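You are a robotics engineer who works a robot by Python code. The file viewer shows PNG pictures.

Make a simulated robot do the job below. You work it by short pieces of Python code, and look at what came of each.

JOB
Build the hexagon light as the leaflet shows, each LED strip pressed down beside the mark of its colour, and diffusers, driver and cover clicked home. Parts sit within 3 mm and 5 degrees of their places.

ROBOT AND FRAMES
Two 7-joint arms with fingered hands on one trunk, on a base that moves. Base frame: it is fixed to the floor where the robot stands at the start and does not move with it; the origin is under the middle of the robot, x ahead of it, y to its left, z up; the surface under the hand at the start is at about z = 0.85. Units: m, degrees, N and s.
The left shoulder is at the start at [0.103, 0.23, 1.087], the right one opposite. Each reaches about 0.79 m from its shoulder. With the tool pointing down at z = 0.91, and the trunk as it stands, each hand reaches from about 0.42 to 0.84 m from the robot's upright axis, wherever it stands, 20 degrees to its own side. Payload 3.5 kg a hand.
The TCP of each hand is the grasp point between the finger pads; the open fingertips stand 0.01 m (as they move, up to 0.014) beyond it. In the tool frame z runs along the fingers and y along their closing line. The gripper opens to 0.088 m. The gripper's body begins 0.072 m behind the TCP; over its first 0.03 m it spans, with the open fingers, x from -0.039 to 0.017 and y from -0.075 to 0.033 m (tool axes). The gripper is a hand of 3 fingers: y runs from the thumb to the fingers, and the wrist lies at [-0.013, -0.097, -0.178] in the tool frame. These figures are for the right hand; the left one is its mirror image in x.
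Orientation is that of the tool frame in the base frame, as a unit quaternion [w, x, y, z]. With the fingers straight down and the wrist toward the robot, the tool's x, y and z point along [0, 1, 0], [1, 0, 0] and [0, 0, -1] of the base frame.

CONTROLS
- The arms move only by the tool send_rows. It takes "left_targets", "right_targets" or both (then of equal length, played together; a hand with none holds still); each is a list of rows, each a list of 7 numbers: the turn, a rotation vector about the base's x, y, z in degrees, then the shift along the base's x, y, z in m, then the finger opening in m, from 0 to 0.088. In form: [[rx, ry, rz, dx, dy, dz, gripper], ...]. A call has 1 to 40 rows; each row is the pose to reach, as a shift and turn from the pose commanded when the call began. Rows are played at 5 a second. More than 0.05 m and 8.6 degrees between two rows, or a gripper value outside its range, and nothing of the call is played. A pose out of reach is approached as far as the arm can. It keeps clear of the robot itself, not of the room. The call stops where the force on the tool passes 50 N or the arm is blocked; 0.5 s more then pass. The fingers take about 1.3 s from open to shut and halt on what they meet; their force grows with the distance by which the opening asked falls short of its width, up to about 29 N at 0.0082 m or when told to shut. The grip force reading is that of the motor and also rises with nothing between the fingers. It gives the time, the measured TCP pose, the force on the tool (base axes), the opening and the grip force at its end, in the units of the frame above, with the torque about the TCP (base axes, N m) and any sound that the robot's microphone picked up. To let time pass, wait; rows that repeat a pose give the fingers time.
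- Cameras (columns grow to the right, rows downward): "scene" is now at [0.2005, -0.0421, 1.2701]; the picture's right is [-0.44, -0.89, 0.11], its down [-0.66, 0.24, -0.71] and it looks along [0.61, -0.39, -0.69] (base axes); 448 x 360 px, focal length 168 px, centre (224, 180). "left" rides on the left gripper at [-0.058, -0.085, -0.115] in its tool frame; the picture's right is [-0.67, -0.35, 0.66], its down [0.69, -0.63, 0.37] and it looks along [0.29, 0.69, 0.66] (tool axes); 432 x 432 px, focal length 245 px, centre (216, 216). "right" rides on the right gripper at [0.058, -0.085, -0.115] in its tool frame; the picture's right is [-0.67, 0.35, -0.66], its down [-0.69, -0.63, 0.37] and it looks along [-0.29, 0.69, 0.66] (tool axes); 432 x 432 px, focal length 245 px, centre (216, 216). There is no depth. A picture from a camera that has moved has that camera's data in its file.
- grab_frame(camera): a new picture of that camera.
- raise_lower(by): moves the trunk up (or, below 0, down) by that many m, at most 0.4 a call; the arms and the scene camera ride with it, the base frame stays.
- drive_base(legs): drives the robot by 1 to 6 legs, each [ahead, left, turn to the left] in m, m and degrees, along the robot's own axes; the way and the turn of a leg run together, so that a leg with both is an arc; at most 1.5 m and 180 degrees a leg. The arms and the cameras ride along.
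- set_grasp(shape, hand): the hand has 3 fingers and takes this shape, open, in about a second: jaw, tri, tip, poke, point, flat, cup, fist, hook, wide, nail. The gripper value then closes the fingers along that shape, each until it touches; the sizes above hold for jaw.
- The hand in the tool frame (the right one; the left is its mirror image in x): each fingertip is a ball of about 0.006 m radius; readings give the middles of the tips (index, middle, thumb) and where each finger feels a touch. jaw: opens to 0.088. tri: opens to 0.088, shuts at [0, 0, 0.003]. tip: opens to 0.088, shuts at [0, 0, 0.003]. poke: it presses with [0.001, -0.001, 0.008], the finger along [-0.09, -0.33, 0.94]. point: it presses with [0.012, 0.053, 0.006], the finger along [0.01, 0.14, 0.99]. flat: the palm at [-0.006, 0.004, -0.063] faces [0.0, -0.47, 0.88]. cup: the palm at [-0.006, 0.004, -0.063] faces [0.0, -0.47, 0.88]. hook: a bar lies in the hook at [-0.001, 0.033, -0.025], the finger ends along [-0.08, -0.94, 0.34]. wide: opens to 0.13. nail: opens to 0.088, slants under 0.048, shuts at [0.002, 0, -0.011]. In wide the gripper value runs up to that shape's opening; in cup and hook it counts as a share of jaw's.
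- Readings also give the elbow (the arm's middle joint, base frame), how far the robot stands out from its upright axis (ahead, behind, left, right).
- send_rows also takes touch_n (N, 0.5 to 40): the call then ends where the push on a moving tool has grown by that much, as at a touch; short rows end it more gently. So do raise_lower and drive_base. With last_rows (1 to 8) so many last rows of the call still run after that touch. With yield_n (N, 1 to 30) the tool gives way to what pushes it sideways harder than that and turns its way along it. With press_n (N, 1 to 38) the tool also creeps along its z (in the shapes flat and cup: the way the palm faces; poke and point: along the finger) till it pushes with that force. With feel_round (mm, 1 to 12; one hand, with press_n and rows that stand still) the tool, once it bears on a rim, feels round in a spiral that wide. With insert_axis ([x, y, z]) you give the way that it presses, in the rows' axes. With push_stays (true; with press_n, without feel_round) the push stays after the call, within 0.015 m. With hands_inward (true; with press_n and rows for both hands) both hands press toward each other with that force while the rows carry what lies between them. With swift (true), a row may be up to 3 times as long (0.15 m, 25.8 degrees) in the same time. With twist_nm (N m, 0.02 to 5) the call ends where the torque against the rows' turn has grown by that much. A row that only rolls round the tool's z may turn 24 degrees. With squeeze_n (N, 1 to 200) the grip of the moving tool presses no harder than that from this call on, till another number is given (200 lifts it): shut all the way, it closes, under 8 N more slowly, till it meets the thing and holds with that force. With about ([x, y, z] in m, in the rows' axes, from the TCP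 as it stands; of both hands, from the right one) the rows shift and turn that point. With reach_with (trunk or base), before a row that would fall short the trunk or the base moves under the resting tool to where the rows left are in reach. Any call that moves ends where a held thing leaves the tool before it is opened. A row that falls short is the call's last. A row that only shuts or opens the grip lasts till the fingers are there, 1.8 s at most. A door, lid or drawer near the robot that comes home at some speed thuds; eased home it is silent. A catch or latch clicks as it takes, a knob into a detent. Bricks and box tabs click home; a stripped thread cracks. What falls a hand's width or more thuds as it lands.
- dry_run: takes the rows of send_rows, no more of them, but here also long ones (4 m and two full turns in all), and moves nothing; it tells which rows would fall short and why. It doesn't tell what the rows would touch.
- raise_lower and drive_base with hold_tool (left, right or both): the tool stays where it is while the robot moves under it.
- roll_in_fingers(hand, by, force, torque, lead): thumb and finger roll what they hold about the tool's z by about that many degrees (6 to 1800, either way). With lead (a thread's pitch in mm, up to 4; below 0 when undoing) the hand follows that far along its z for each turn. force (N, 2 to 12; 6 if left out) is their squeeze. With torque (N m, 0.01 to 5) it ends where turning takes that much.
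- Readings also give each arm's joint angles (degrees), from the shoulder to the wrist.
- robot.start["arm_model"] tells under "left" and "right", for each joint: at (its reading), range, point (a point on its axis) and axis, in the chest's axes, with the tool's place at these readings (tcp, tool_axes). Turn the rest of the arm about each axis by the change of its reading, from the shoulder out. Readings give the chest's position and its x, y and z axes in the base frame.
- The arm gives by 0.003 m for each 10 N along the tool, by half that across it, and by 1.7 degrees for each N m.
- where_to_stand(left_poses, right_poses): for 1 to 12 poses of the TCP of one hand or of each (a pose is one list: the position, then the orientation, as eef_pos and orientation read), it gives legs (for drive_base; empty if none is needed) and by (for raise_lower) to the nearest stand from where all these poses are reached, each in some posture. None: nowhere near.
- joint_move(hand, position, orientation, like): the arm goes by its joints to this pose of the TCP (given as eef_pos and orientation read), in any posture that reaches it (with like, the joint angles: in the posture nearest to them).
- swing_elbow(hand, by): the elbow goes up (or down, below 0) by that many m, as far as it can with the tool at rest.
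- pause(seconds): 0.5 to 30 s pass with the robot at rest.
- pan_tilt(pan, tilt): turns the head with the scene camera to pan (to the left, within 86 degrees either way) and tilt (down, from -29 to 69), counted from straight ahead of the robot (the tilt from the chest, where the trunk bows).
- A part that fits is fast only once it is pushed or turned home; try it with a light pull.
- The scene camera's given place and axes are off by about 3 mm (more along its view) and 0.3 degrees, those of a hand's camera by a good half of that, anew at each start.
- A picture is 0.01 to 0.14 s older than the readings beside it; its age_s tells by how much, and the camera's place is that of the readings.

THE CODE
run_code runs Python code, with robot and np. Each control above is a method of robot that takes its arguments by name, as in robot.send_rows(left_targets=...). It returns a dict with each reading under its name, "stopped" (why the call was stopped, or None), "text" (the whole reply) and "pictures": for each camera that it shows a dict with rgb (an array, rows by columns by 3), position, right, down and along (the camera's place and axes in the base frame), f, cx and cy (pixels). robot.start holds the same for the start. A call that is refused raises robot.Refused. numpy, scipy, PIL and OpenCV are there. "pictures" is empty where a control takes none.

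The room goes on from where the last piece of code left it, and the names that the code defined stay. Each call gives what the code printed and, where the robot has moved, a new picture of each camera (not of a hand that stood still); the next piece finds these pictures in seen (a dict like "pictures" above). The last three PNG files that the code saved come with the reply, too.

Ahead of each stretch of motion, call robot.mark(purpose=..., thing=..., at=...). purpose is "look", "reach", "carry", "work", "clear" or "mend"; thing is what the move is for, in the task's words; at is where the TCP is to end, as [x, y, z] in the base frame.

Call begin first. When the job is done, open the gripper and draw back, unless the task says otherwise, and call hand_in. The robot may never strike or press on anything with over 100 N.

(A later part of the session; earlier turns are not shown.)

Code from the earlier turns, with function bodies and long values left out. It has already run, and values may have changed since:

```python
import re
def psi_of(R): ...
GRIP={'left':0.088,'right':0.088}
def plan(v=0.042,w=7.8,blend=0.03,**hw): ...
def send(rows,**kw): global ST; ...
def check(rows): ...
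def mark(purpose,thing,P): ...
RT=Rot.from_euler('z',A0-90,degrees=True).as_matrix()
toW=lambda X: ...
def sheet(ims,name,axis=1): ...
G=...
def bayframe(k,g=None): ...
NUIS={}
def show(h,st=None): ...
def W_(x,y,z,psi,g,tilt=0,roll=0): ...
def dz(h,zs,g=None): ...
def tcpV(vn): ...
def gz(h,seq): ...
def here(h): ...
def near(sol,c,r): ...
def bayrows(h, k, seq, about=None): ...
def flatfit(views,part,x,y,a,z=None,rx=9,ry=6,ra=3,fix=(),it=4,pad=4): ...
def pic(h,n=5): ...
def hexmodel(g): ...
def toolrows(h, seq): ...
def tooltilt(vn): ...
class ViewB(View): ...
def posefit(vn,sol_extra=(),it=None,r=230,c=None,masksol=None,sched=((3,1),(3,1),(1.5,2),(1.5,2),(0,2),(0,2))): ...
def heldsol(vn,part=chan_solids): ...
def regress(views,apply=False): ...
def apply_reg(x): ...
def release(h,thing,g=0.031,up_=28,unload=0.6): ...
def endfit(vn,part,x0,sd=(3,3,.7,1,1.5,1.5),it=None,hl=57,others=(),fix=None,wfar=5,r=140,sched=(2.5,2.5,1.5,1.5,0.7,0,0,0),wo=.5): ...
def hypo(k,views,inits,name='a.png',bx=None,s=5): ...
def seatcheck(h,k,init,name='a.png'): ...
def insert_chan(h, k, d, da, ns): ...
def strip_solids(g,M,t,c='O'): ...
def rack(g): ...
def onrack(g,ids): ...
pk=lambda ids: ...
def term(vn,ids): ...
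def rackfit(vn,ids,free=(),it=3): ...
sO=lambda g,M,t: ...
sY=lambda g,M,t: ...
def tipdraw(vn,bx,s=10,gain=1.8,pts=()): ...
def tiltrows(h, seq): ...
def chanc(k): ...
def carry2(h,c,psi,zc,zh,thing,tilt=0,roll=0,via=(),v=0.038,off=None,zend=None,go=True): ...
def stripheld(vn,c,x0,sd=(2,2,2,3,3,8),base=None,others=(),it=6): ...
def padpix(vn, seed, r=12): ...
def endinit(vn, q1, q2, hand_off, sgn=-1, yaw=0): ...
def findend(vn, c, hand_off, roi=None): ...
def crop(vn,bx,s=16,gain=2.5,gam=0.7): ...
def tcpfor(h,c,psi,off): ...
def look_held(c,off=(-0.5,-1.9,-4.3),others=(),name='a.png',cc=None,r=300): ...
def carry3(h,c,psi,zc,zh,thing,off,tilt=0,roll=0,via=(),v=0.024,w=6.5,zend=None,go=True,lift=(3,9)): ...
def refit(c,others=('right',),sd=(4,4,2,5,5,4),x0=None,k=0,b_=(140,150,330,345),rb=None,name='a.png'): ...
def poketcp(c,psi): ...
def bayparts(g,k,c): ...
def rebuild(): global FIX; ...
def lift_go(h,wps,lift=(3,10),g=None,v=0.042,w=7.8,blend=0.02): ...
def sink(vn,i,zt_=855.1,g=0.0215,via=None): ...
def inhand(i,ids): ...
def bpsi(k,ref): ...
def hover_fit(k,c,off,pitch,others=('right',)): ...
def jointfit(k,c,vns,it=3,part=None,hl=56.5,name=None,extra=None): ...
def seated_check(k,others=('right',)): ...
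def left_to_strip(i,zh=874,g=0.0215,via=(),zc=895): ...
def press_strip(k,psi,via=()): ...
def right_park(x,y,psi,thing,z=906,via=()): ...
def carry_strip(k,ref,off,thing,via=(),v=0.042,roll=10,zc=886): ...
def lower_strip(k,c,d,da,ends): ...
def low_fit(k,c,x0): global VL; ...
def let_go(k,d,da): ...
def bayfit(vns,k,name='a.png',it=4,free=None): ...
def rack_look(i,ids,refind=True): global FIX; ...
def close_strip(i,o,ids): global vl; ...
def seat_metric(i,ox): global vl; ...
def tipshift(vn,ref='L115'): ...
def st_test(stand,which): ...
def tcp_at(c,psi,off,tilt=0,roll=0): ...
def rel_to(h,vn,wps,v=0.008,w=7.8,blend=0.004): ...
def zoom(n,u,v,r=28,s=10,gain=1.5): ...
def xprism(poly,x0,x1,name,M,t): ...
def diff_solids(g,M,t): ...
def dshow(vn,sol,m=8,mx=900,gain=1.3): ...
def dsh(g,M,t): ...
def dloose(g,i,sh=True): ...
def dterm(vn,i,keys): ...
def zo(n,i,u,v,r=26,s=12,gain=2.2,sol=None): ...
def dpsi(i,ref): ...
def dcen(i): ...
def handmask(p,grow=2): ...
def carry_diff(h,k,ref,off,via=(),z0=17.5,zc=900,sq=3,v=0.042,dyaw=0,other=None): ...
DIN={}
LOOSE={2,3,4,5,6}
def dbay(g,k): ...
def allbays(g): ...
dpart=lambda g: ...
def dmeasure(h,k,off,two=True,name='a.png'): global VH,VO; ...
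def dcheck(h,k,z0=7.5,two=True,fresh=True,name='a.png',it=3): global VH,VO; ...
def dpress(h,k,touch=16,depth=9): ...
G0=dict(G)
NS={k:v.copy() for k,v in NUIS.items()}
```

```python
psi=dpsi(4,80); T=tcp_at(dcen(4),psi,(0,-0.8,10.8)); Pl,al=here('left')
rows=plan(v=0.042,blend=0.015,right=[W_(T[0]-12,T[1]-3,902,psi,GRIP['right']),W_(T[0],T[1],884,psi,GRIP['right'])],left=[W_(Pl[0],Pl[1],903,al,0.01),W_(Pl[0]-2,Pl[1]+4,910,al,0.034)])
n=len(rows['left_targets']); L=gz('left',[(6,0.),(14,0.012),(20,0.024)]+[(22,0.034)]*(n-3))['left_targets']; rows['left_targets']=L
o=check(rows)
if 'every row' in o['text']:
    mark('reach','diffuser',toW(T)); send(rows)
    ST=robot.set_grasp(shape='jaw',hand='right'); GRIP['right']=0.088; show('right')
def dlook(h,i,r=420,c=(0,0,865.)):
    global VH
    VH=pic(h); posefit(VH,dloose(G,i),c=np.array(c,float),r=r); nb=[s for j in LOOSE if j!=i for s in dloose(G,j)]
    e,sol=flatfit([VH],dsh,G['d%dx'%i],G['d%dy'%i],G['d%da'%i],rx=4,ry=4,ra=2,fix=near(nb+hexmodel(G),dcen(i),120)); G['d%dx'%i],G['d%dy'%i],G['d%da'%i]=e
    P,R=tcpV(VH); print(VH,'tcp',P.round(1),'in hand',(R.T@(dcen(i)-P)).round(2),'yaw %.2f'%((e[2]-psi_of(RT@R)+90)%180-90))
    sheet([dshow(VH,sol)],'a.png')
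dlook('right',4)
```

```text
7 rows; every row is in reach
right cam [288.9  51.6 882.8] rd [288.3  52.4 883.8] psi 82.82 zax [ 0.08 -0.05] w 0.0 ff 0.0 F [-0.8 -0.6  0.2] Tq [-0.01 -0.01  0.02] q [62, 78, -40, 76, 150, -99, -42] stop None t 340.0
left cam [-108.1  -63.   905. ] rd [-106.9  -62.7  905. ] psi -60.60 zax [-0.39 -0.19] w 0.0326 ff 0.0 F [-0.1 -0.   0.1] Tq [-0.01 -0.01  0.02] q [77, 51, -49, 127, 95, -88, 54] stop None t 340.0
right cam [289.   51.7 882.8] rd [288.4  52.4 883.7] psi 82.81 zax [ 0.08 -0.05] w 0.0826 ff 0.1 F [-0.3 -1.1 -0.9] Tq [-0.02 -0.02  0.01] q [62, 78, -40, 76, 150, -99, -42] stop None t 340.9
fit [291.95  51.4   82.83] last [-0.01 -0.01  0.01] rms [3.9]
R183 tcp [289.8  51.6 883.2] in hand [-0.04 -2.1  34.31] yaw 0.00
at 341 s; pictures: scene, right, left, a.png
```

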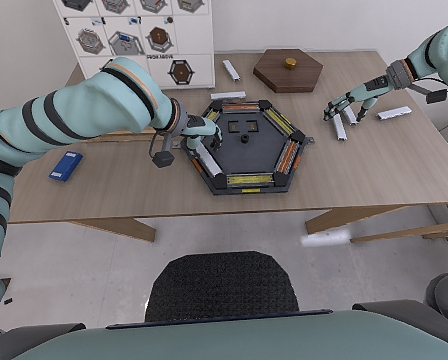

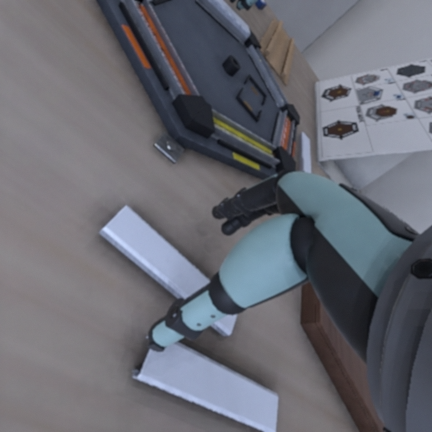

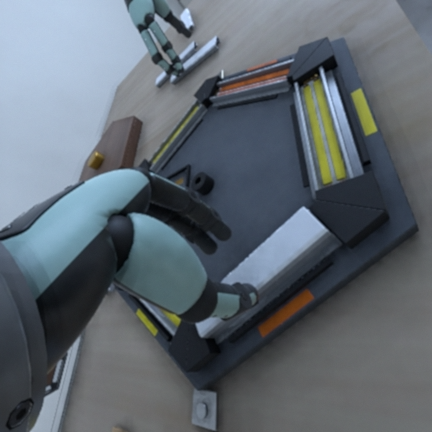

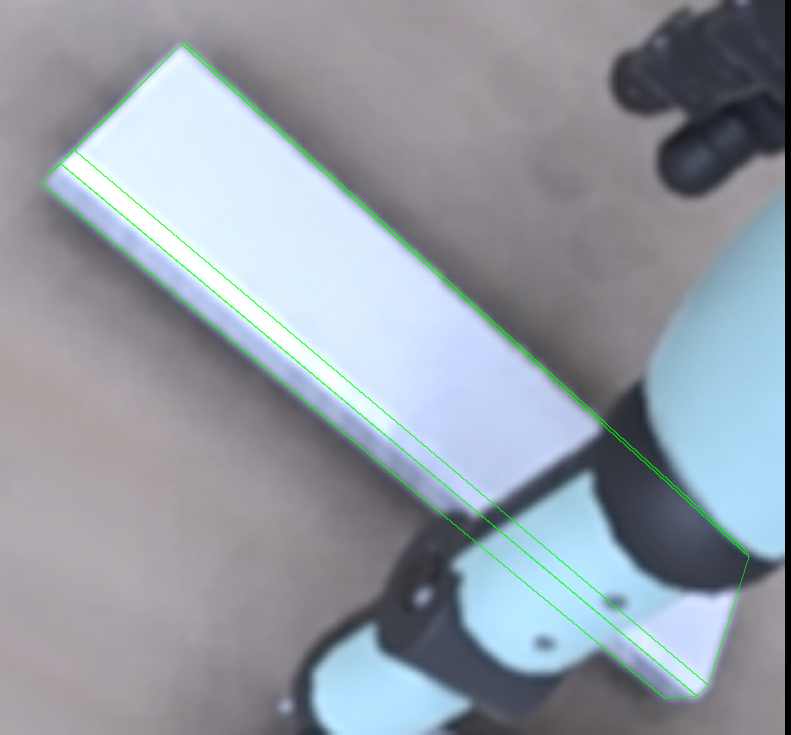

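```python
def dsink(h,i,ref,zb,gs=None):
    psi=dpsi(i,ref); T=tcp_at(dcen(i),psi,(0,-1.1,zb)); r=np.array(rel_to(h,VH,[W_(*T,psi,0.033)],v=0.05)[h+'_targets'][-1]); rows=[]
    if GRIP[h]>0.05: prof=[(.3,.08,.07),(.6,.2,.055),(.9,.32,.042),(1,.45,.034),(1,.65,.033),(1,.84,.033),(1,.95,.033),(1,1,.033)]
    else: prof=[(.5,.2,.033),(1,.5,.033),(1,.78,.033),(1,.94,.033),(1,1,.033)]
    for a,b,g in prof: rows.append([float(v) for v in np.r_[r[:5]*a,r[5]*b,g]])
    rows={h+'_targets':rows}; o=check(rows)
    if 'every row' not in o['text']: return False
    mark('reach','diffuser',toW(T)); send(rows); print(ST[h+'_fingertips']); return True
dsink('right',4,80,11.3); dlook('right',4)
```

```text
8 rows; every row is in reach
right cam [289.5  51.1 861.8] rd [291.1  52.5 860.6] psi 82.98 zax [0.14 0.06] w 0.0318 ff 0.1 F [0.2 0.2 0. ] Tq [-0.    0.01  0.02] q [60, 77, -39, 75, 148, -97, -45] stop None t 342.9
[[0.0056, 0.0228, 0.0026], [-0.0091, 0.0216, 0.003], [-0.0004, -0.0227, 0.003]]
fit [292.62  51.48  82.92] last [-0.02 -0.01 -0.01] rms [3.6]
R184 tcp [291.4  52.7 861.2] in hand [ 1.09 -1.34 12.34] yaw 0.08
at 343 s; pictures: scene, right, a.png
```

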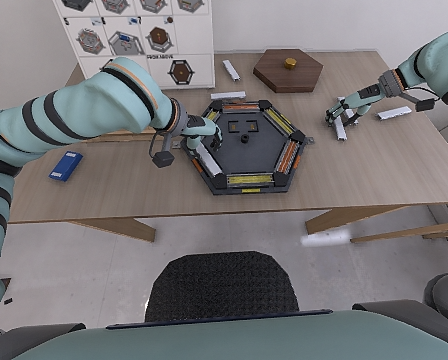

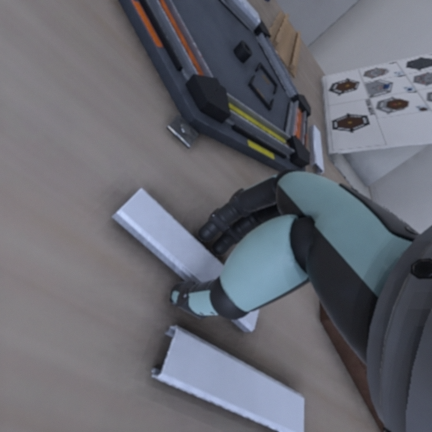

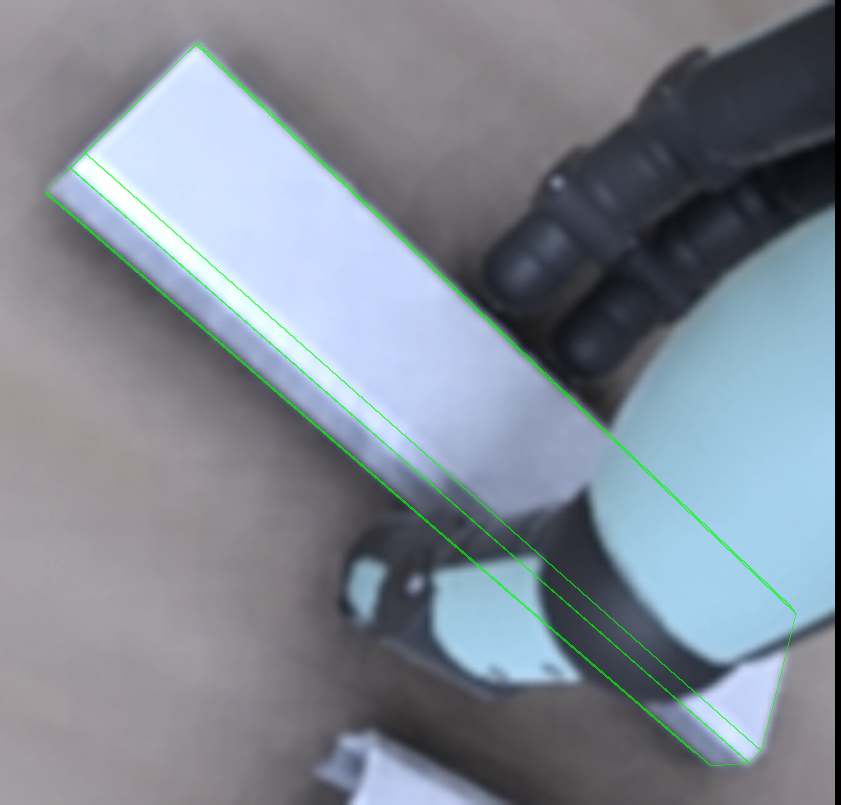

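```python
send(toolrows('right',[(1.6,0,-0.9,0.029),(1.6,0,-0.9,0.0)]),squeeze_n=3); print(ST['right_fingertips'])
LOOSE.discard(4)
def dheld(h,i):
    global VH
    VH=pic(h); posefit(VH,dloose(G,i),c=np.array([0,0,865.]),r=420); P,R=tcpV(VH)
    e,sol=flatfit([VH],dsh,G['d%dx'%i],G['d%dy'%i],G['d%da'%i],rx=2,ry=2,ra=1); o=R.T@(np.r_[e[:2],G['zt']]-P)
    print(VH,P.round(1),'in hand',o.round(2),'yaw %.2f'%((e[2]-psi_of(RT@R)+90)%180-90)); 
    im=dshow(VH,sol); sheet([im],'a.png'); return o
HOFF=dheld('right',4)
```

```text
right cam [290.9  51.2 862.4] rd [290.   52.1 859.4] psi 82.88 zax [0.16 0.05] w 0.0237 ff 2.6 F [-0.1  0.7  0.7] Tq [-0.02  0.01 -0.01] q [60, 77, -39, 76, 148, -97, -45] stop None t 344.3
    {'right_touch': [[0.0047, 0.0135, 0.0028], [-0.0063, 0.0149, 0.0066], [-0.0003, -0.011, 0.0018]]}
[[0.0048, 0.0183, 0.0023], [-0.009, 0.0178, 0.0028], [-0.0004, -0.0159, 0.0018]]
fit [290.48  51.72  82.46] last [ 0.01  0.01 -0.  ] rms [3.8]
R185 [291.2  51.  860.7] in hand [-0.63  0.81 11.82] yaw -0.38
at 344 s; pictures: scene, right, a.png
```

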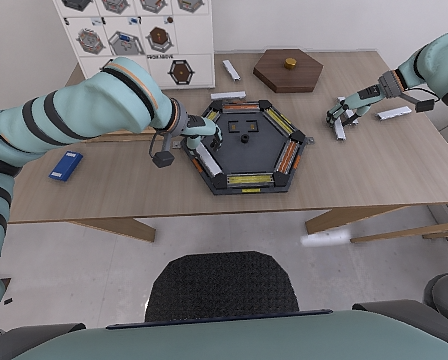

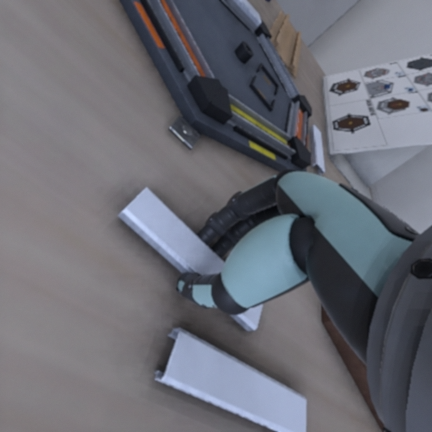

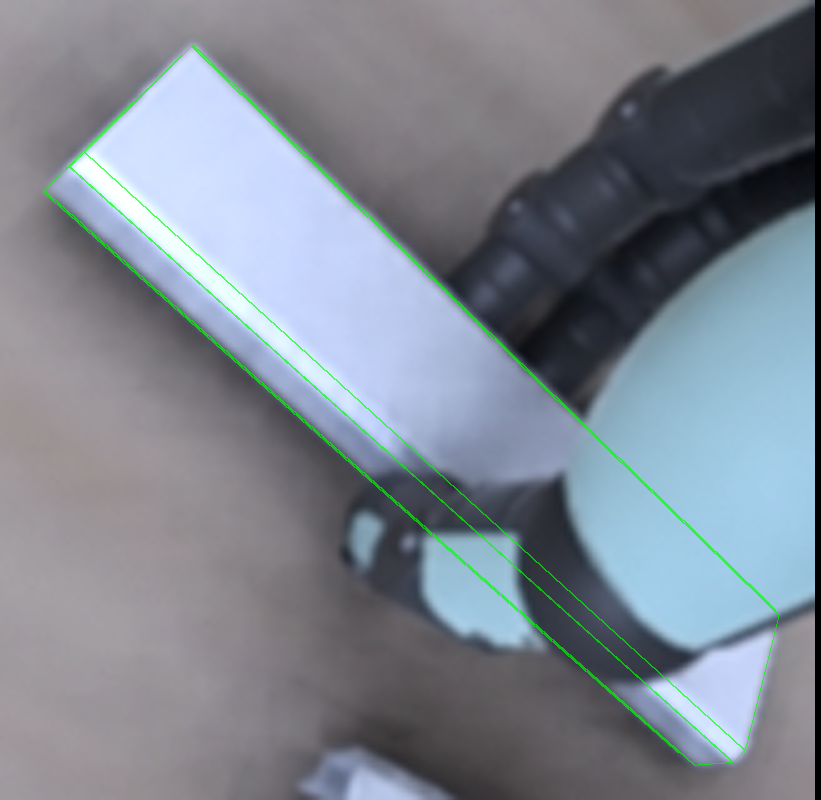

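```python
send(toolrows('right',[(0,0,1.2,0.027),(0,0,1.2,0.0)]),squeeze_n=3); print(ST['right_fingertips'])
G['d4x'],G['d4y']=290.5,51.7; HOFF=dheld('right',4)
```

```text
right cam [292.2  50.8 861.3] rd [291.8  51.3 861.4] psi 82.80 zax [0.07 0.06] w 0.0227 ff 2.8 F [0.6 0.7 0.5] Tq [ 0.04  0.01 -0.01] q [60, 77, -39, 76, 148, -97, -45] stop None t 345.1
    {'right_touch': [[0.0049, 0.0139, 0.0032], [-0.0092, 0.0126, 0.003], [0.0, -0.0114, 0.0018]]}
[[0.0052, 0.0166, 0.0028], [-0.0089, 0.0167, 0.0033], [0.0009, -0.0158, 0.0026]]
fit [291.17  51.78  81.95] last [ 0.16  0.01 -0.19] rms [4.7]
R186 [291.9  51.  861.2] in hand [-0.67  0.86 12.27] yaw -0.81
at 345 s; pictures: scene, a.png
```

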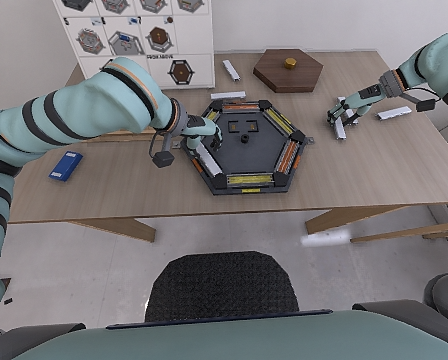

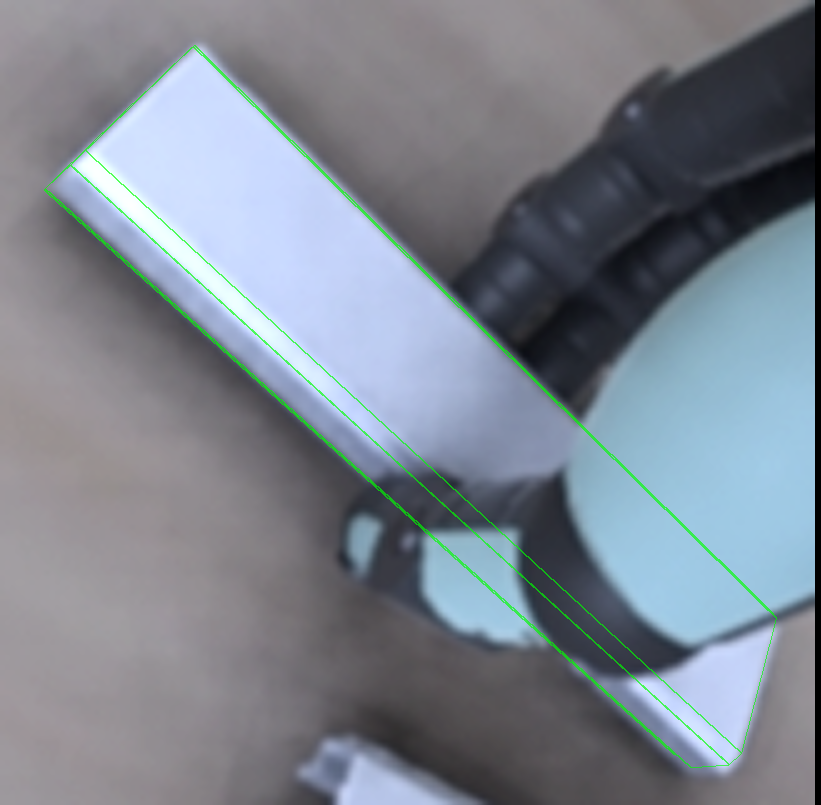

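```python
ok=carry_diff('right',2,60,HOFF,z0=20,dyaw=-0.9); print(ok)
if ok: d,da,ends,HOFF=dmeasure('right',2,HOFF+[0,0,.5])
```

```text
11 rows; every row is in reach
right cam [107.4 -66.6 892.1] rd [107.5 -66.  891.3] psi 60.39 zax [-0.21 -0.04] w 0.023 ff 3.3 F [ 0.1  0.9 -0.4] Tq [-0.02  0.01  0.01] q [61, 88, -43, 133, 109, -60, 16] stop None t 347.8
    {'right_touch': [[0.0052, 0.0128, 0.0032], [-0.0088, 0.012, 0.003], [-0.0003, -0.0109, 0.0021]]}
[[0.0052, 0.0166, 0.0028], [-0.0089, 0.0167, 0.0033], [0.0001, -0.0157, 0.0019]]
True
   in hand [-0.88  0.21 11.83] yaw -2.04 last [-0.01  0.02 -0.    0.    0.02  0.11] sd [0.08 0.07 0.08 0.08 0.1  0.4 ]
  channel [-0.15, 0.93, -0.08] | part vs channel [ 0.26  1.01 19.43] yaw -1.17 pitch 0.37 roll -1.48 near [56.99 -0.15 19.79] far [-56.48   2.16  19.06] | in hand [-0.89  0.24 11.88]
at 348 s; pictures: scene, right, a.png
```

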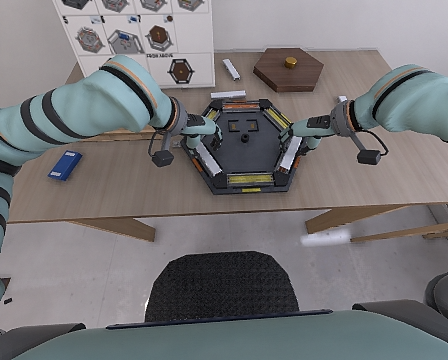

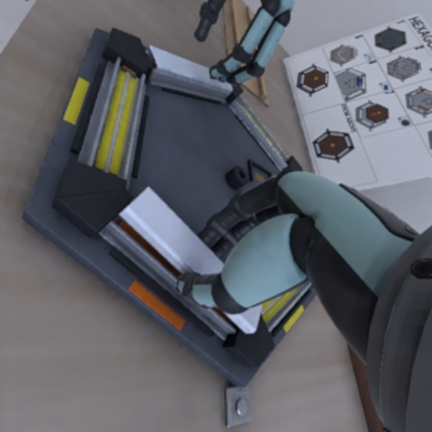

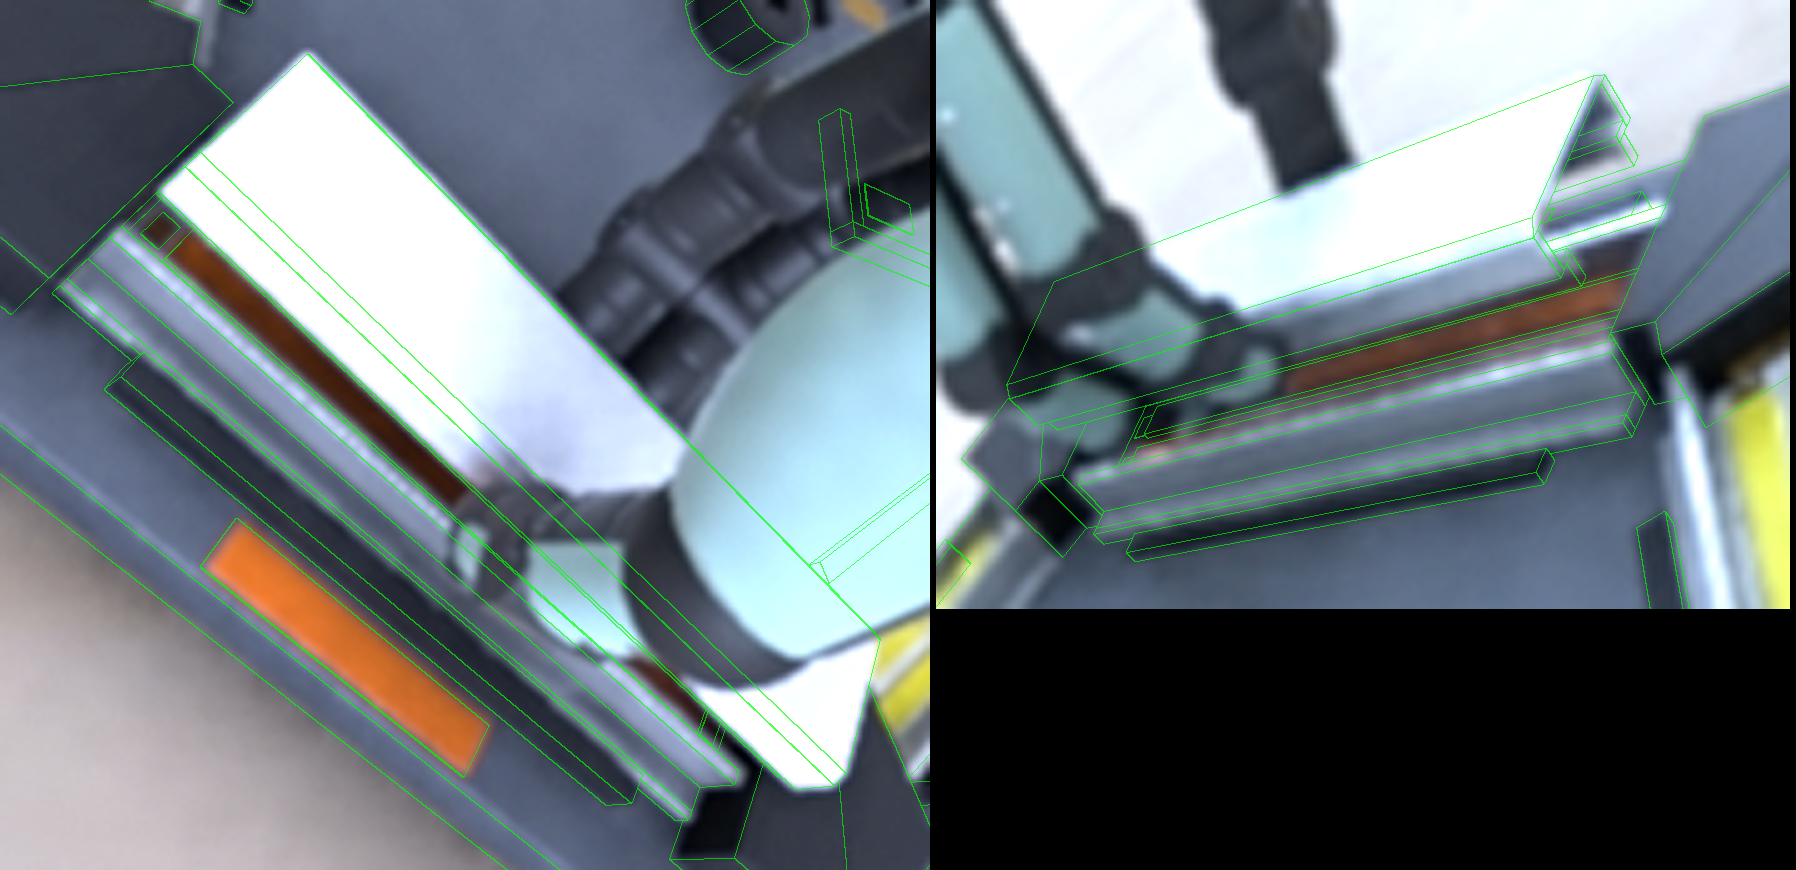

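```python
def dlower(h,k,d,da,z1=9.3):
    al=-(d[0]+0.5*G['b%dx'%k]); r=-d[1]; z=z1-d[2]; print('  shift %.2f %.2f %.2f yaw %.2f'%(al,r,z,-da))
    send(bayrows(h,k,[(al*.8,r*.8,z*.25,-da*.8),(al,r,z*.55,-da),(al,r,z*.8,-da),(al,r,z,-da)]))
dlower('right',2,d,da); d,da,ends,HOFF=dmeasure('right',2,HOFF)
```

```text
shift -0.18 -1.01 -10.13 yaw 1.17
right cam [106.3 -64.9 883.2] rd [106.6 -64.5 882.9] psi 61.71 zax [-0.15 -0.14] w 0.0233 ff 3.3 F [ 0.5 -0.6 -0.6] Tq [0.01 0.01 0.03] q [60, 87, -44, 132, 108, -59, 14] stop None t 349.0
    {'right_touch': [[0.005, 0.0137, 0.0037], [-0.0085, 0.0132, 0.0033], [0.0002, -0.0108, 0.0021]]}
   in hand [-1.04  0.18 11.79] yaw -2.30 last [-0.    0.01 -0.03  0.01  0.   -0.03] sd [0.08 0.07 0.08 0.08 0.09 0.42]
  channel [-0.41, 0.96, -0.08] | part vs channel [ 0.54 -0.52 10.5 ] yaw -0.25 pitch -0.22 roll -0.99 near [57.29 -0.77 10.28] far [-56.21  -0.27  10.71] | in hand [-1.01  0.22 11.8 ]
at 349 s; pictures: scene, right, a.png
```

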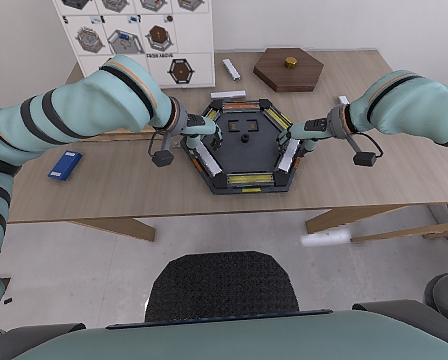

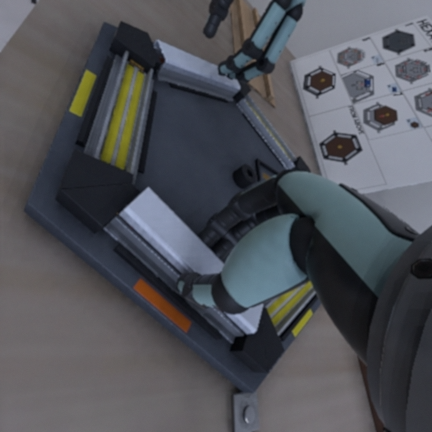

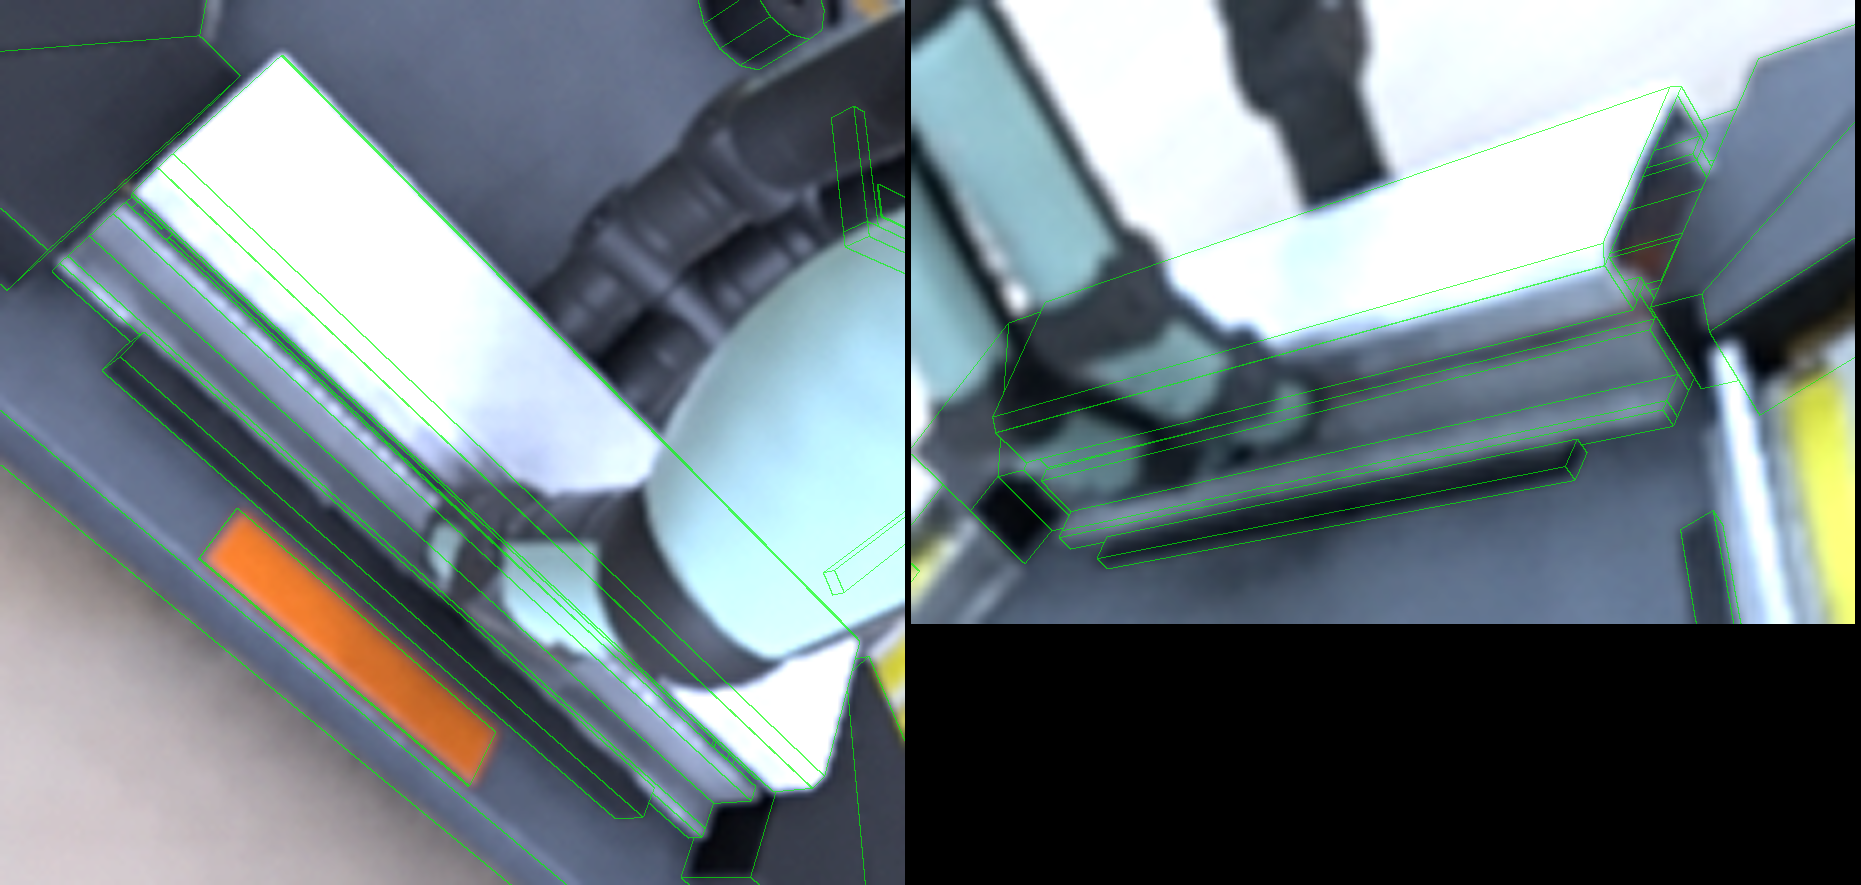

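```python
def dset(h,k,d,da,z1=7.6,f=0.8):
    al=-(d[0]+0.5*G['b%dx'%k])*.6; r=-d[1]*f; z=z1-d[2]; y=-da*f
    send(bayrows(h,k,[(al,r,z*.4,y),(al,r,z,y),(al,r,z,y,0.031)])); dcheck(h,k,z0=7.8)
dset('right',2,d,da)
```

```text
right cam [106.3 -65.6 879.7] rd [106.7 -64.3 879.4] psi 61.76 zax [-0.24 -0.15] w 0.0297 ff 0.0 F [-0.3 -0.8  0.3] Tq [-0.04  0.04  0.02] q [60, 87, -44, 132, 108, -59, 14] stop None t 350.2
e2x=-0.30(0.08) e2y=-0.28(0.07) e2z=8.15(0.06) e2a=-0.38(0.06) e2p=0.73(0.07) e2r=-0.65(0.25) b2x=-0.28(0.08) b2y=1.02(0.04) b2a=-0.01(0.04)
rms ['R191 3.8', 'R191 3.2', 'L192 5.3', 'L192 4.3'] last step 0.24
at 350 s; pictures: scene, right, a.png
```

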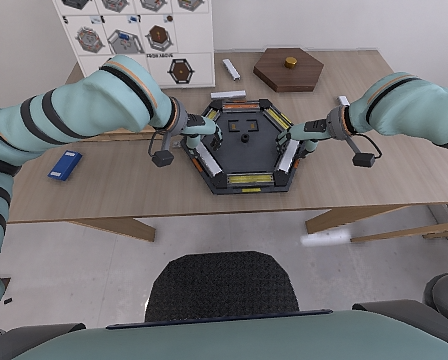

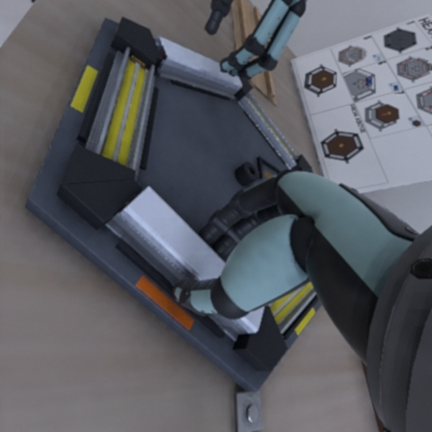

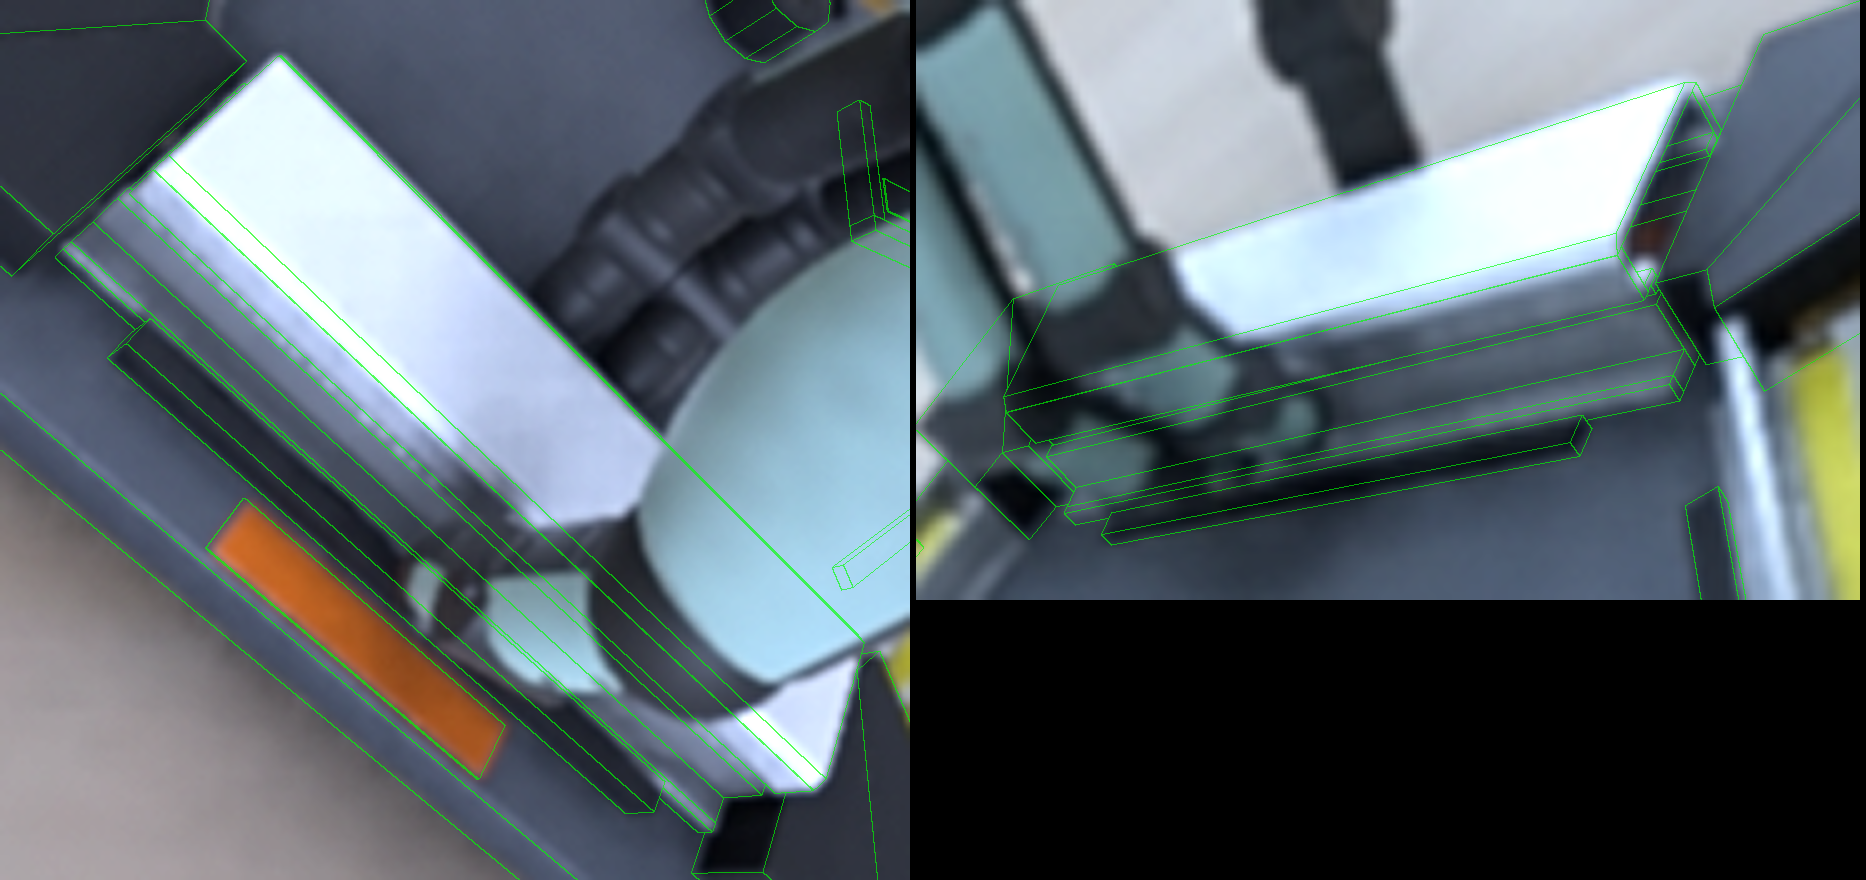

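```python
dpress('right',2); G['e2z']=6.7; dcheck('right',2)
```

```text
up 15.1 shift [ 1.5 -1.2]
right cam [105.8 -65.4 894.2] rd [105.2 -64.  895.7] psi 61.70 zax [-0.23 -0.24] w 0.0 ff 7.8 F [-0.2  0.7  1.4] Tq [-0.01 -0.01  0.  ] q [62, 88, -43, 132, 111, -61, 15] stop None t 352.9
right cam [105.3 -65.9 889.9] rd [103.2 -64.4 888.5] psi 61.70 zax [-0.27  0.02] w 0.0 ff 8.1 F [ 1.8  0.2 15.8] Tq [-0.06  0.01  0.  ] q [61, 87, -43, 132, 109, -60, 14] stop None t 354.5
    {'right_touch': [None, None, [0.0023, -0.0033, 0.006]], 'heard': 'snap'}
e2x=-0.13(0.09) e2y=-0.15(0.07) e2z=6.58(0.06) e2a=-0.16(0.06) e2p=0.54(0.06) e2r=0.26(0.25) b2x=-0.29(0.06) b2y=1.00(0.05) b2a=0.05(0.05)
rms ['R193 3.9', 'R193 3.2', 'L194 4.7', 'L194 4.4'] last step 0.05
at 355 s; pictures: scene, right, a.png
```

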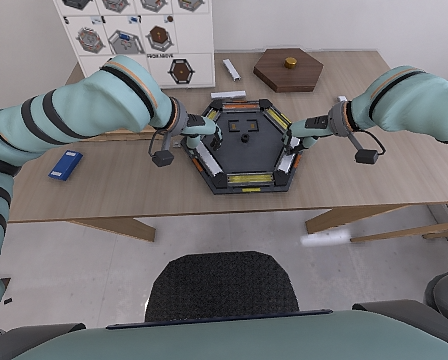

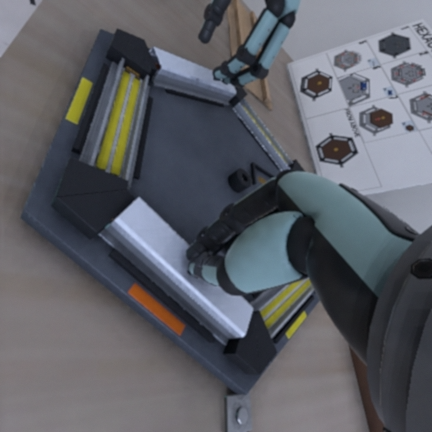

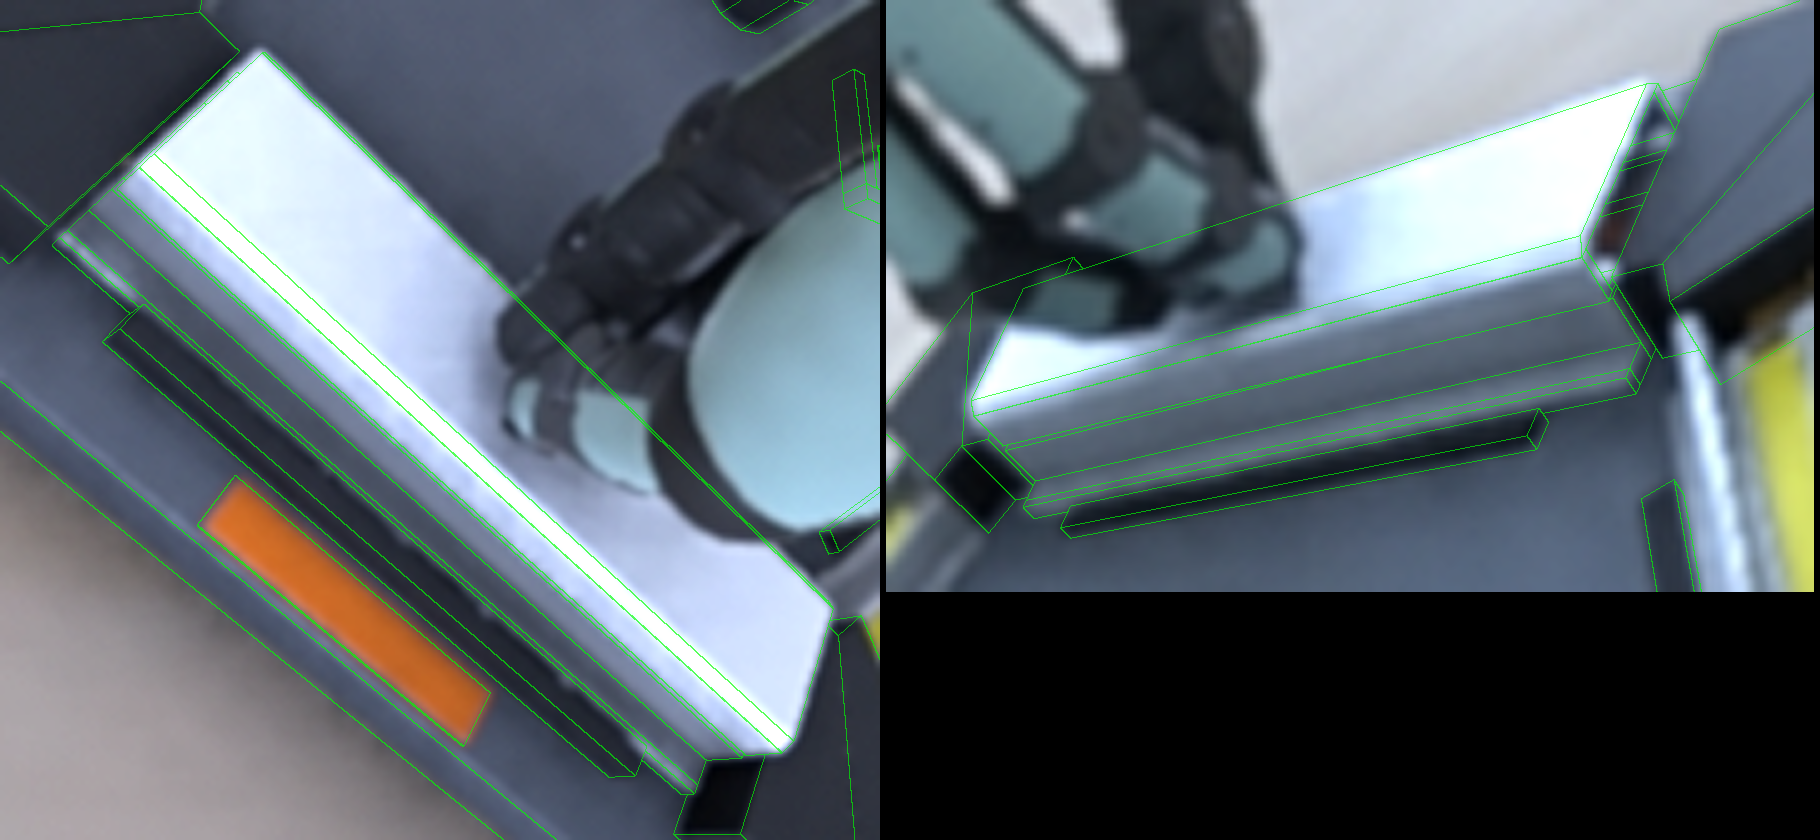

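```python
def both(parts):
    # parts: {hand: rows}; the shorter list holds its last row
    n=max(len(r) for r in parts.values()); return {h+'_targets':r+[r[-1]]*(n-len(r)) for h,r in parts.items()}
psi=dpsi(2,0); T=tcp_at(dcen(2),psi,(0,-2.0,12.4)); Pr,ar=here('right')
L=plan(v=0.04,blend=0.015,left=[W_(T[0]-4,T[1]-14,903,psi,0.031),W_(T[0],T[1],884,psi,0.031)])['left_targets']
Rr=lift_go('right',[W_(Pr[0]+5,Pr[1]+3,906,ar+2,0.02),W_(185,10,908,86,0.034)],lift=(6,14),v=0.022,w=5)['right_targets']
rows=both({'left':L,'right':Rr}); o=check(rows); print(len(L),len(Rr))
if 'every row' in o['text']:
    mark('reach','diffuser',toW(T)); send(rows); dlook('left',2)
```

```text
11 rows; every row is in reach
11 9
left cam [-32.5 195.5 883.1] rd [-32.9 196.3 883. ] psi 3.52 zax [-0.29  0.67] w 0.0314 ff 0.0 F [0.1 0.3 0. ] Tq [-0.03 -0.03  0.  ] q [98, 14, -60, 52, 70, -92, 89] stop None t 357.9
right cam [185.5  10.4 902.7] rd [184.3  11.4 901.9] psi 86.17 zax [-0.24  0.1 ] w 0.0316 ff 0.1 F [ 0.6 -0.4 -0.2] Tq [-0.02  0.01  0.  ] q [64, 80, -41, 99, 144, -87, -30] stop None t 357.9
fit [-34.97 191.24   4.12] last [ 0.06 -0.02  0.02] rms [3.7]
L195 tcp [-34.7 195.  883.4] in hand [ 0.38 -4.12 34.43] yaw 0.59
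at 358 s; pictures: scene, right, left, a.png
```

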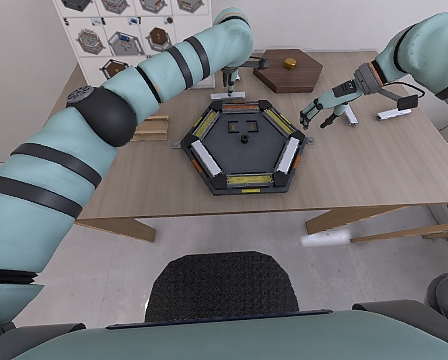

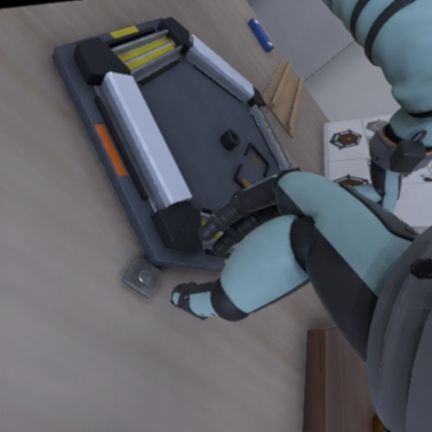

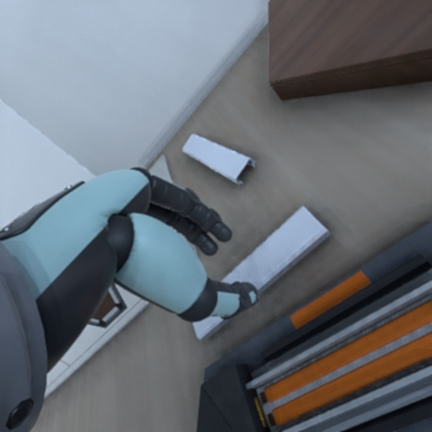

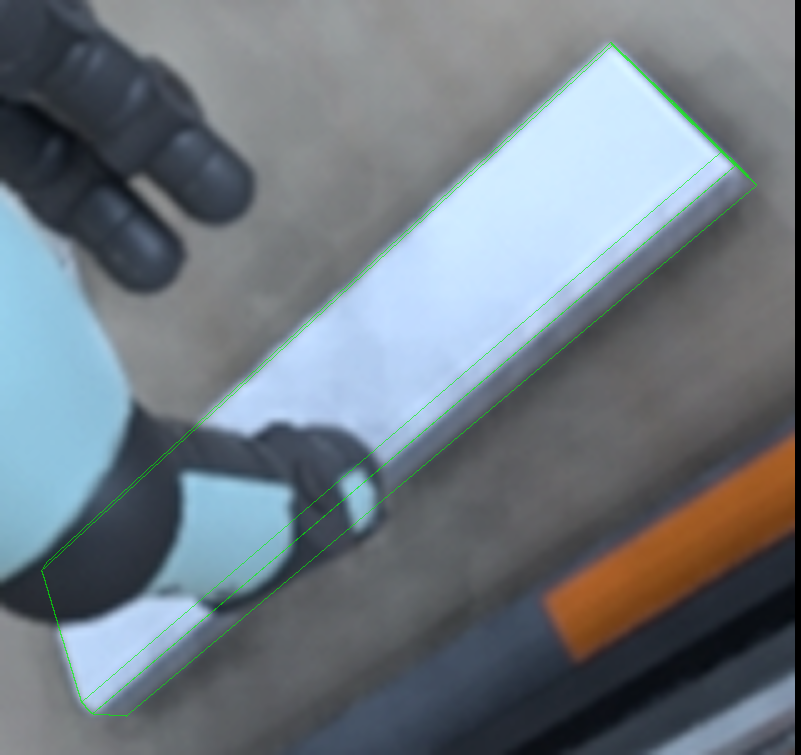

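```python
def dsink2(h,i,ref,off,g=0.032,guard=None):
    psi=dpsi(i,ref); T=tcp_at(dcen(i),psi,off); r=np.array(rel_to(h,VH,[W_(*T,psi,g)],v=0.05)[h+'_targets'][-1])
    rows={h+'_targets':[[float(v) for v in np.r_[r[:5]*a,r[5]*b,g]] for a,b in [(.7,.2),(1,.48),(1,.75),(1,.93),(1,1)]]}; o=check(rows)
    if 'every row' not in o['text']: return False
    mark('reach','diffuser',toW(T)); send(rows,**({'touch_n':guard} if guard else {})); print(ST[h+'_fingertips']); return True
dsink2('left',2,0,(1.0,-1.9,12.4),g=0.031,guard=3); dlook('left',2)
```

```text
5 rows; every row is in reach
left cam [-33.9 194.1 862. ] rd [-34.2 193.9 862.6] psi 4.47 zax [-0.04 -0.05] w 0.0314 ff 0.0 F [-0.6 -0.5 -0.8] Tq [-0.    0.01 -0.02] q [96, 13, -61, 51, 69, -90, 90] stop None t 359.2
[[-0.0048, 0.0216, 0.0028], [0.0093, 0.0217, 0.0025], [0.0, -0.0236, 0.0022]]
fit [-34.79 191.27   4.02] last [ 0.02  0.01 -0.01] rms [3.5]
L196 tcp [-35.2 193.2 862.8] in hand [-0.25 -2.02 13.95] yaw -0.55
at 359 s; pictures: scene, left, a.png
```

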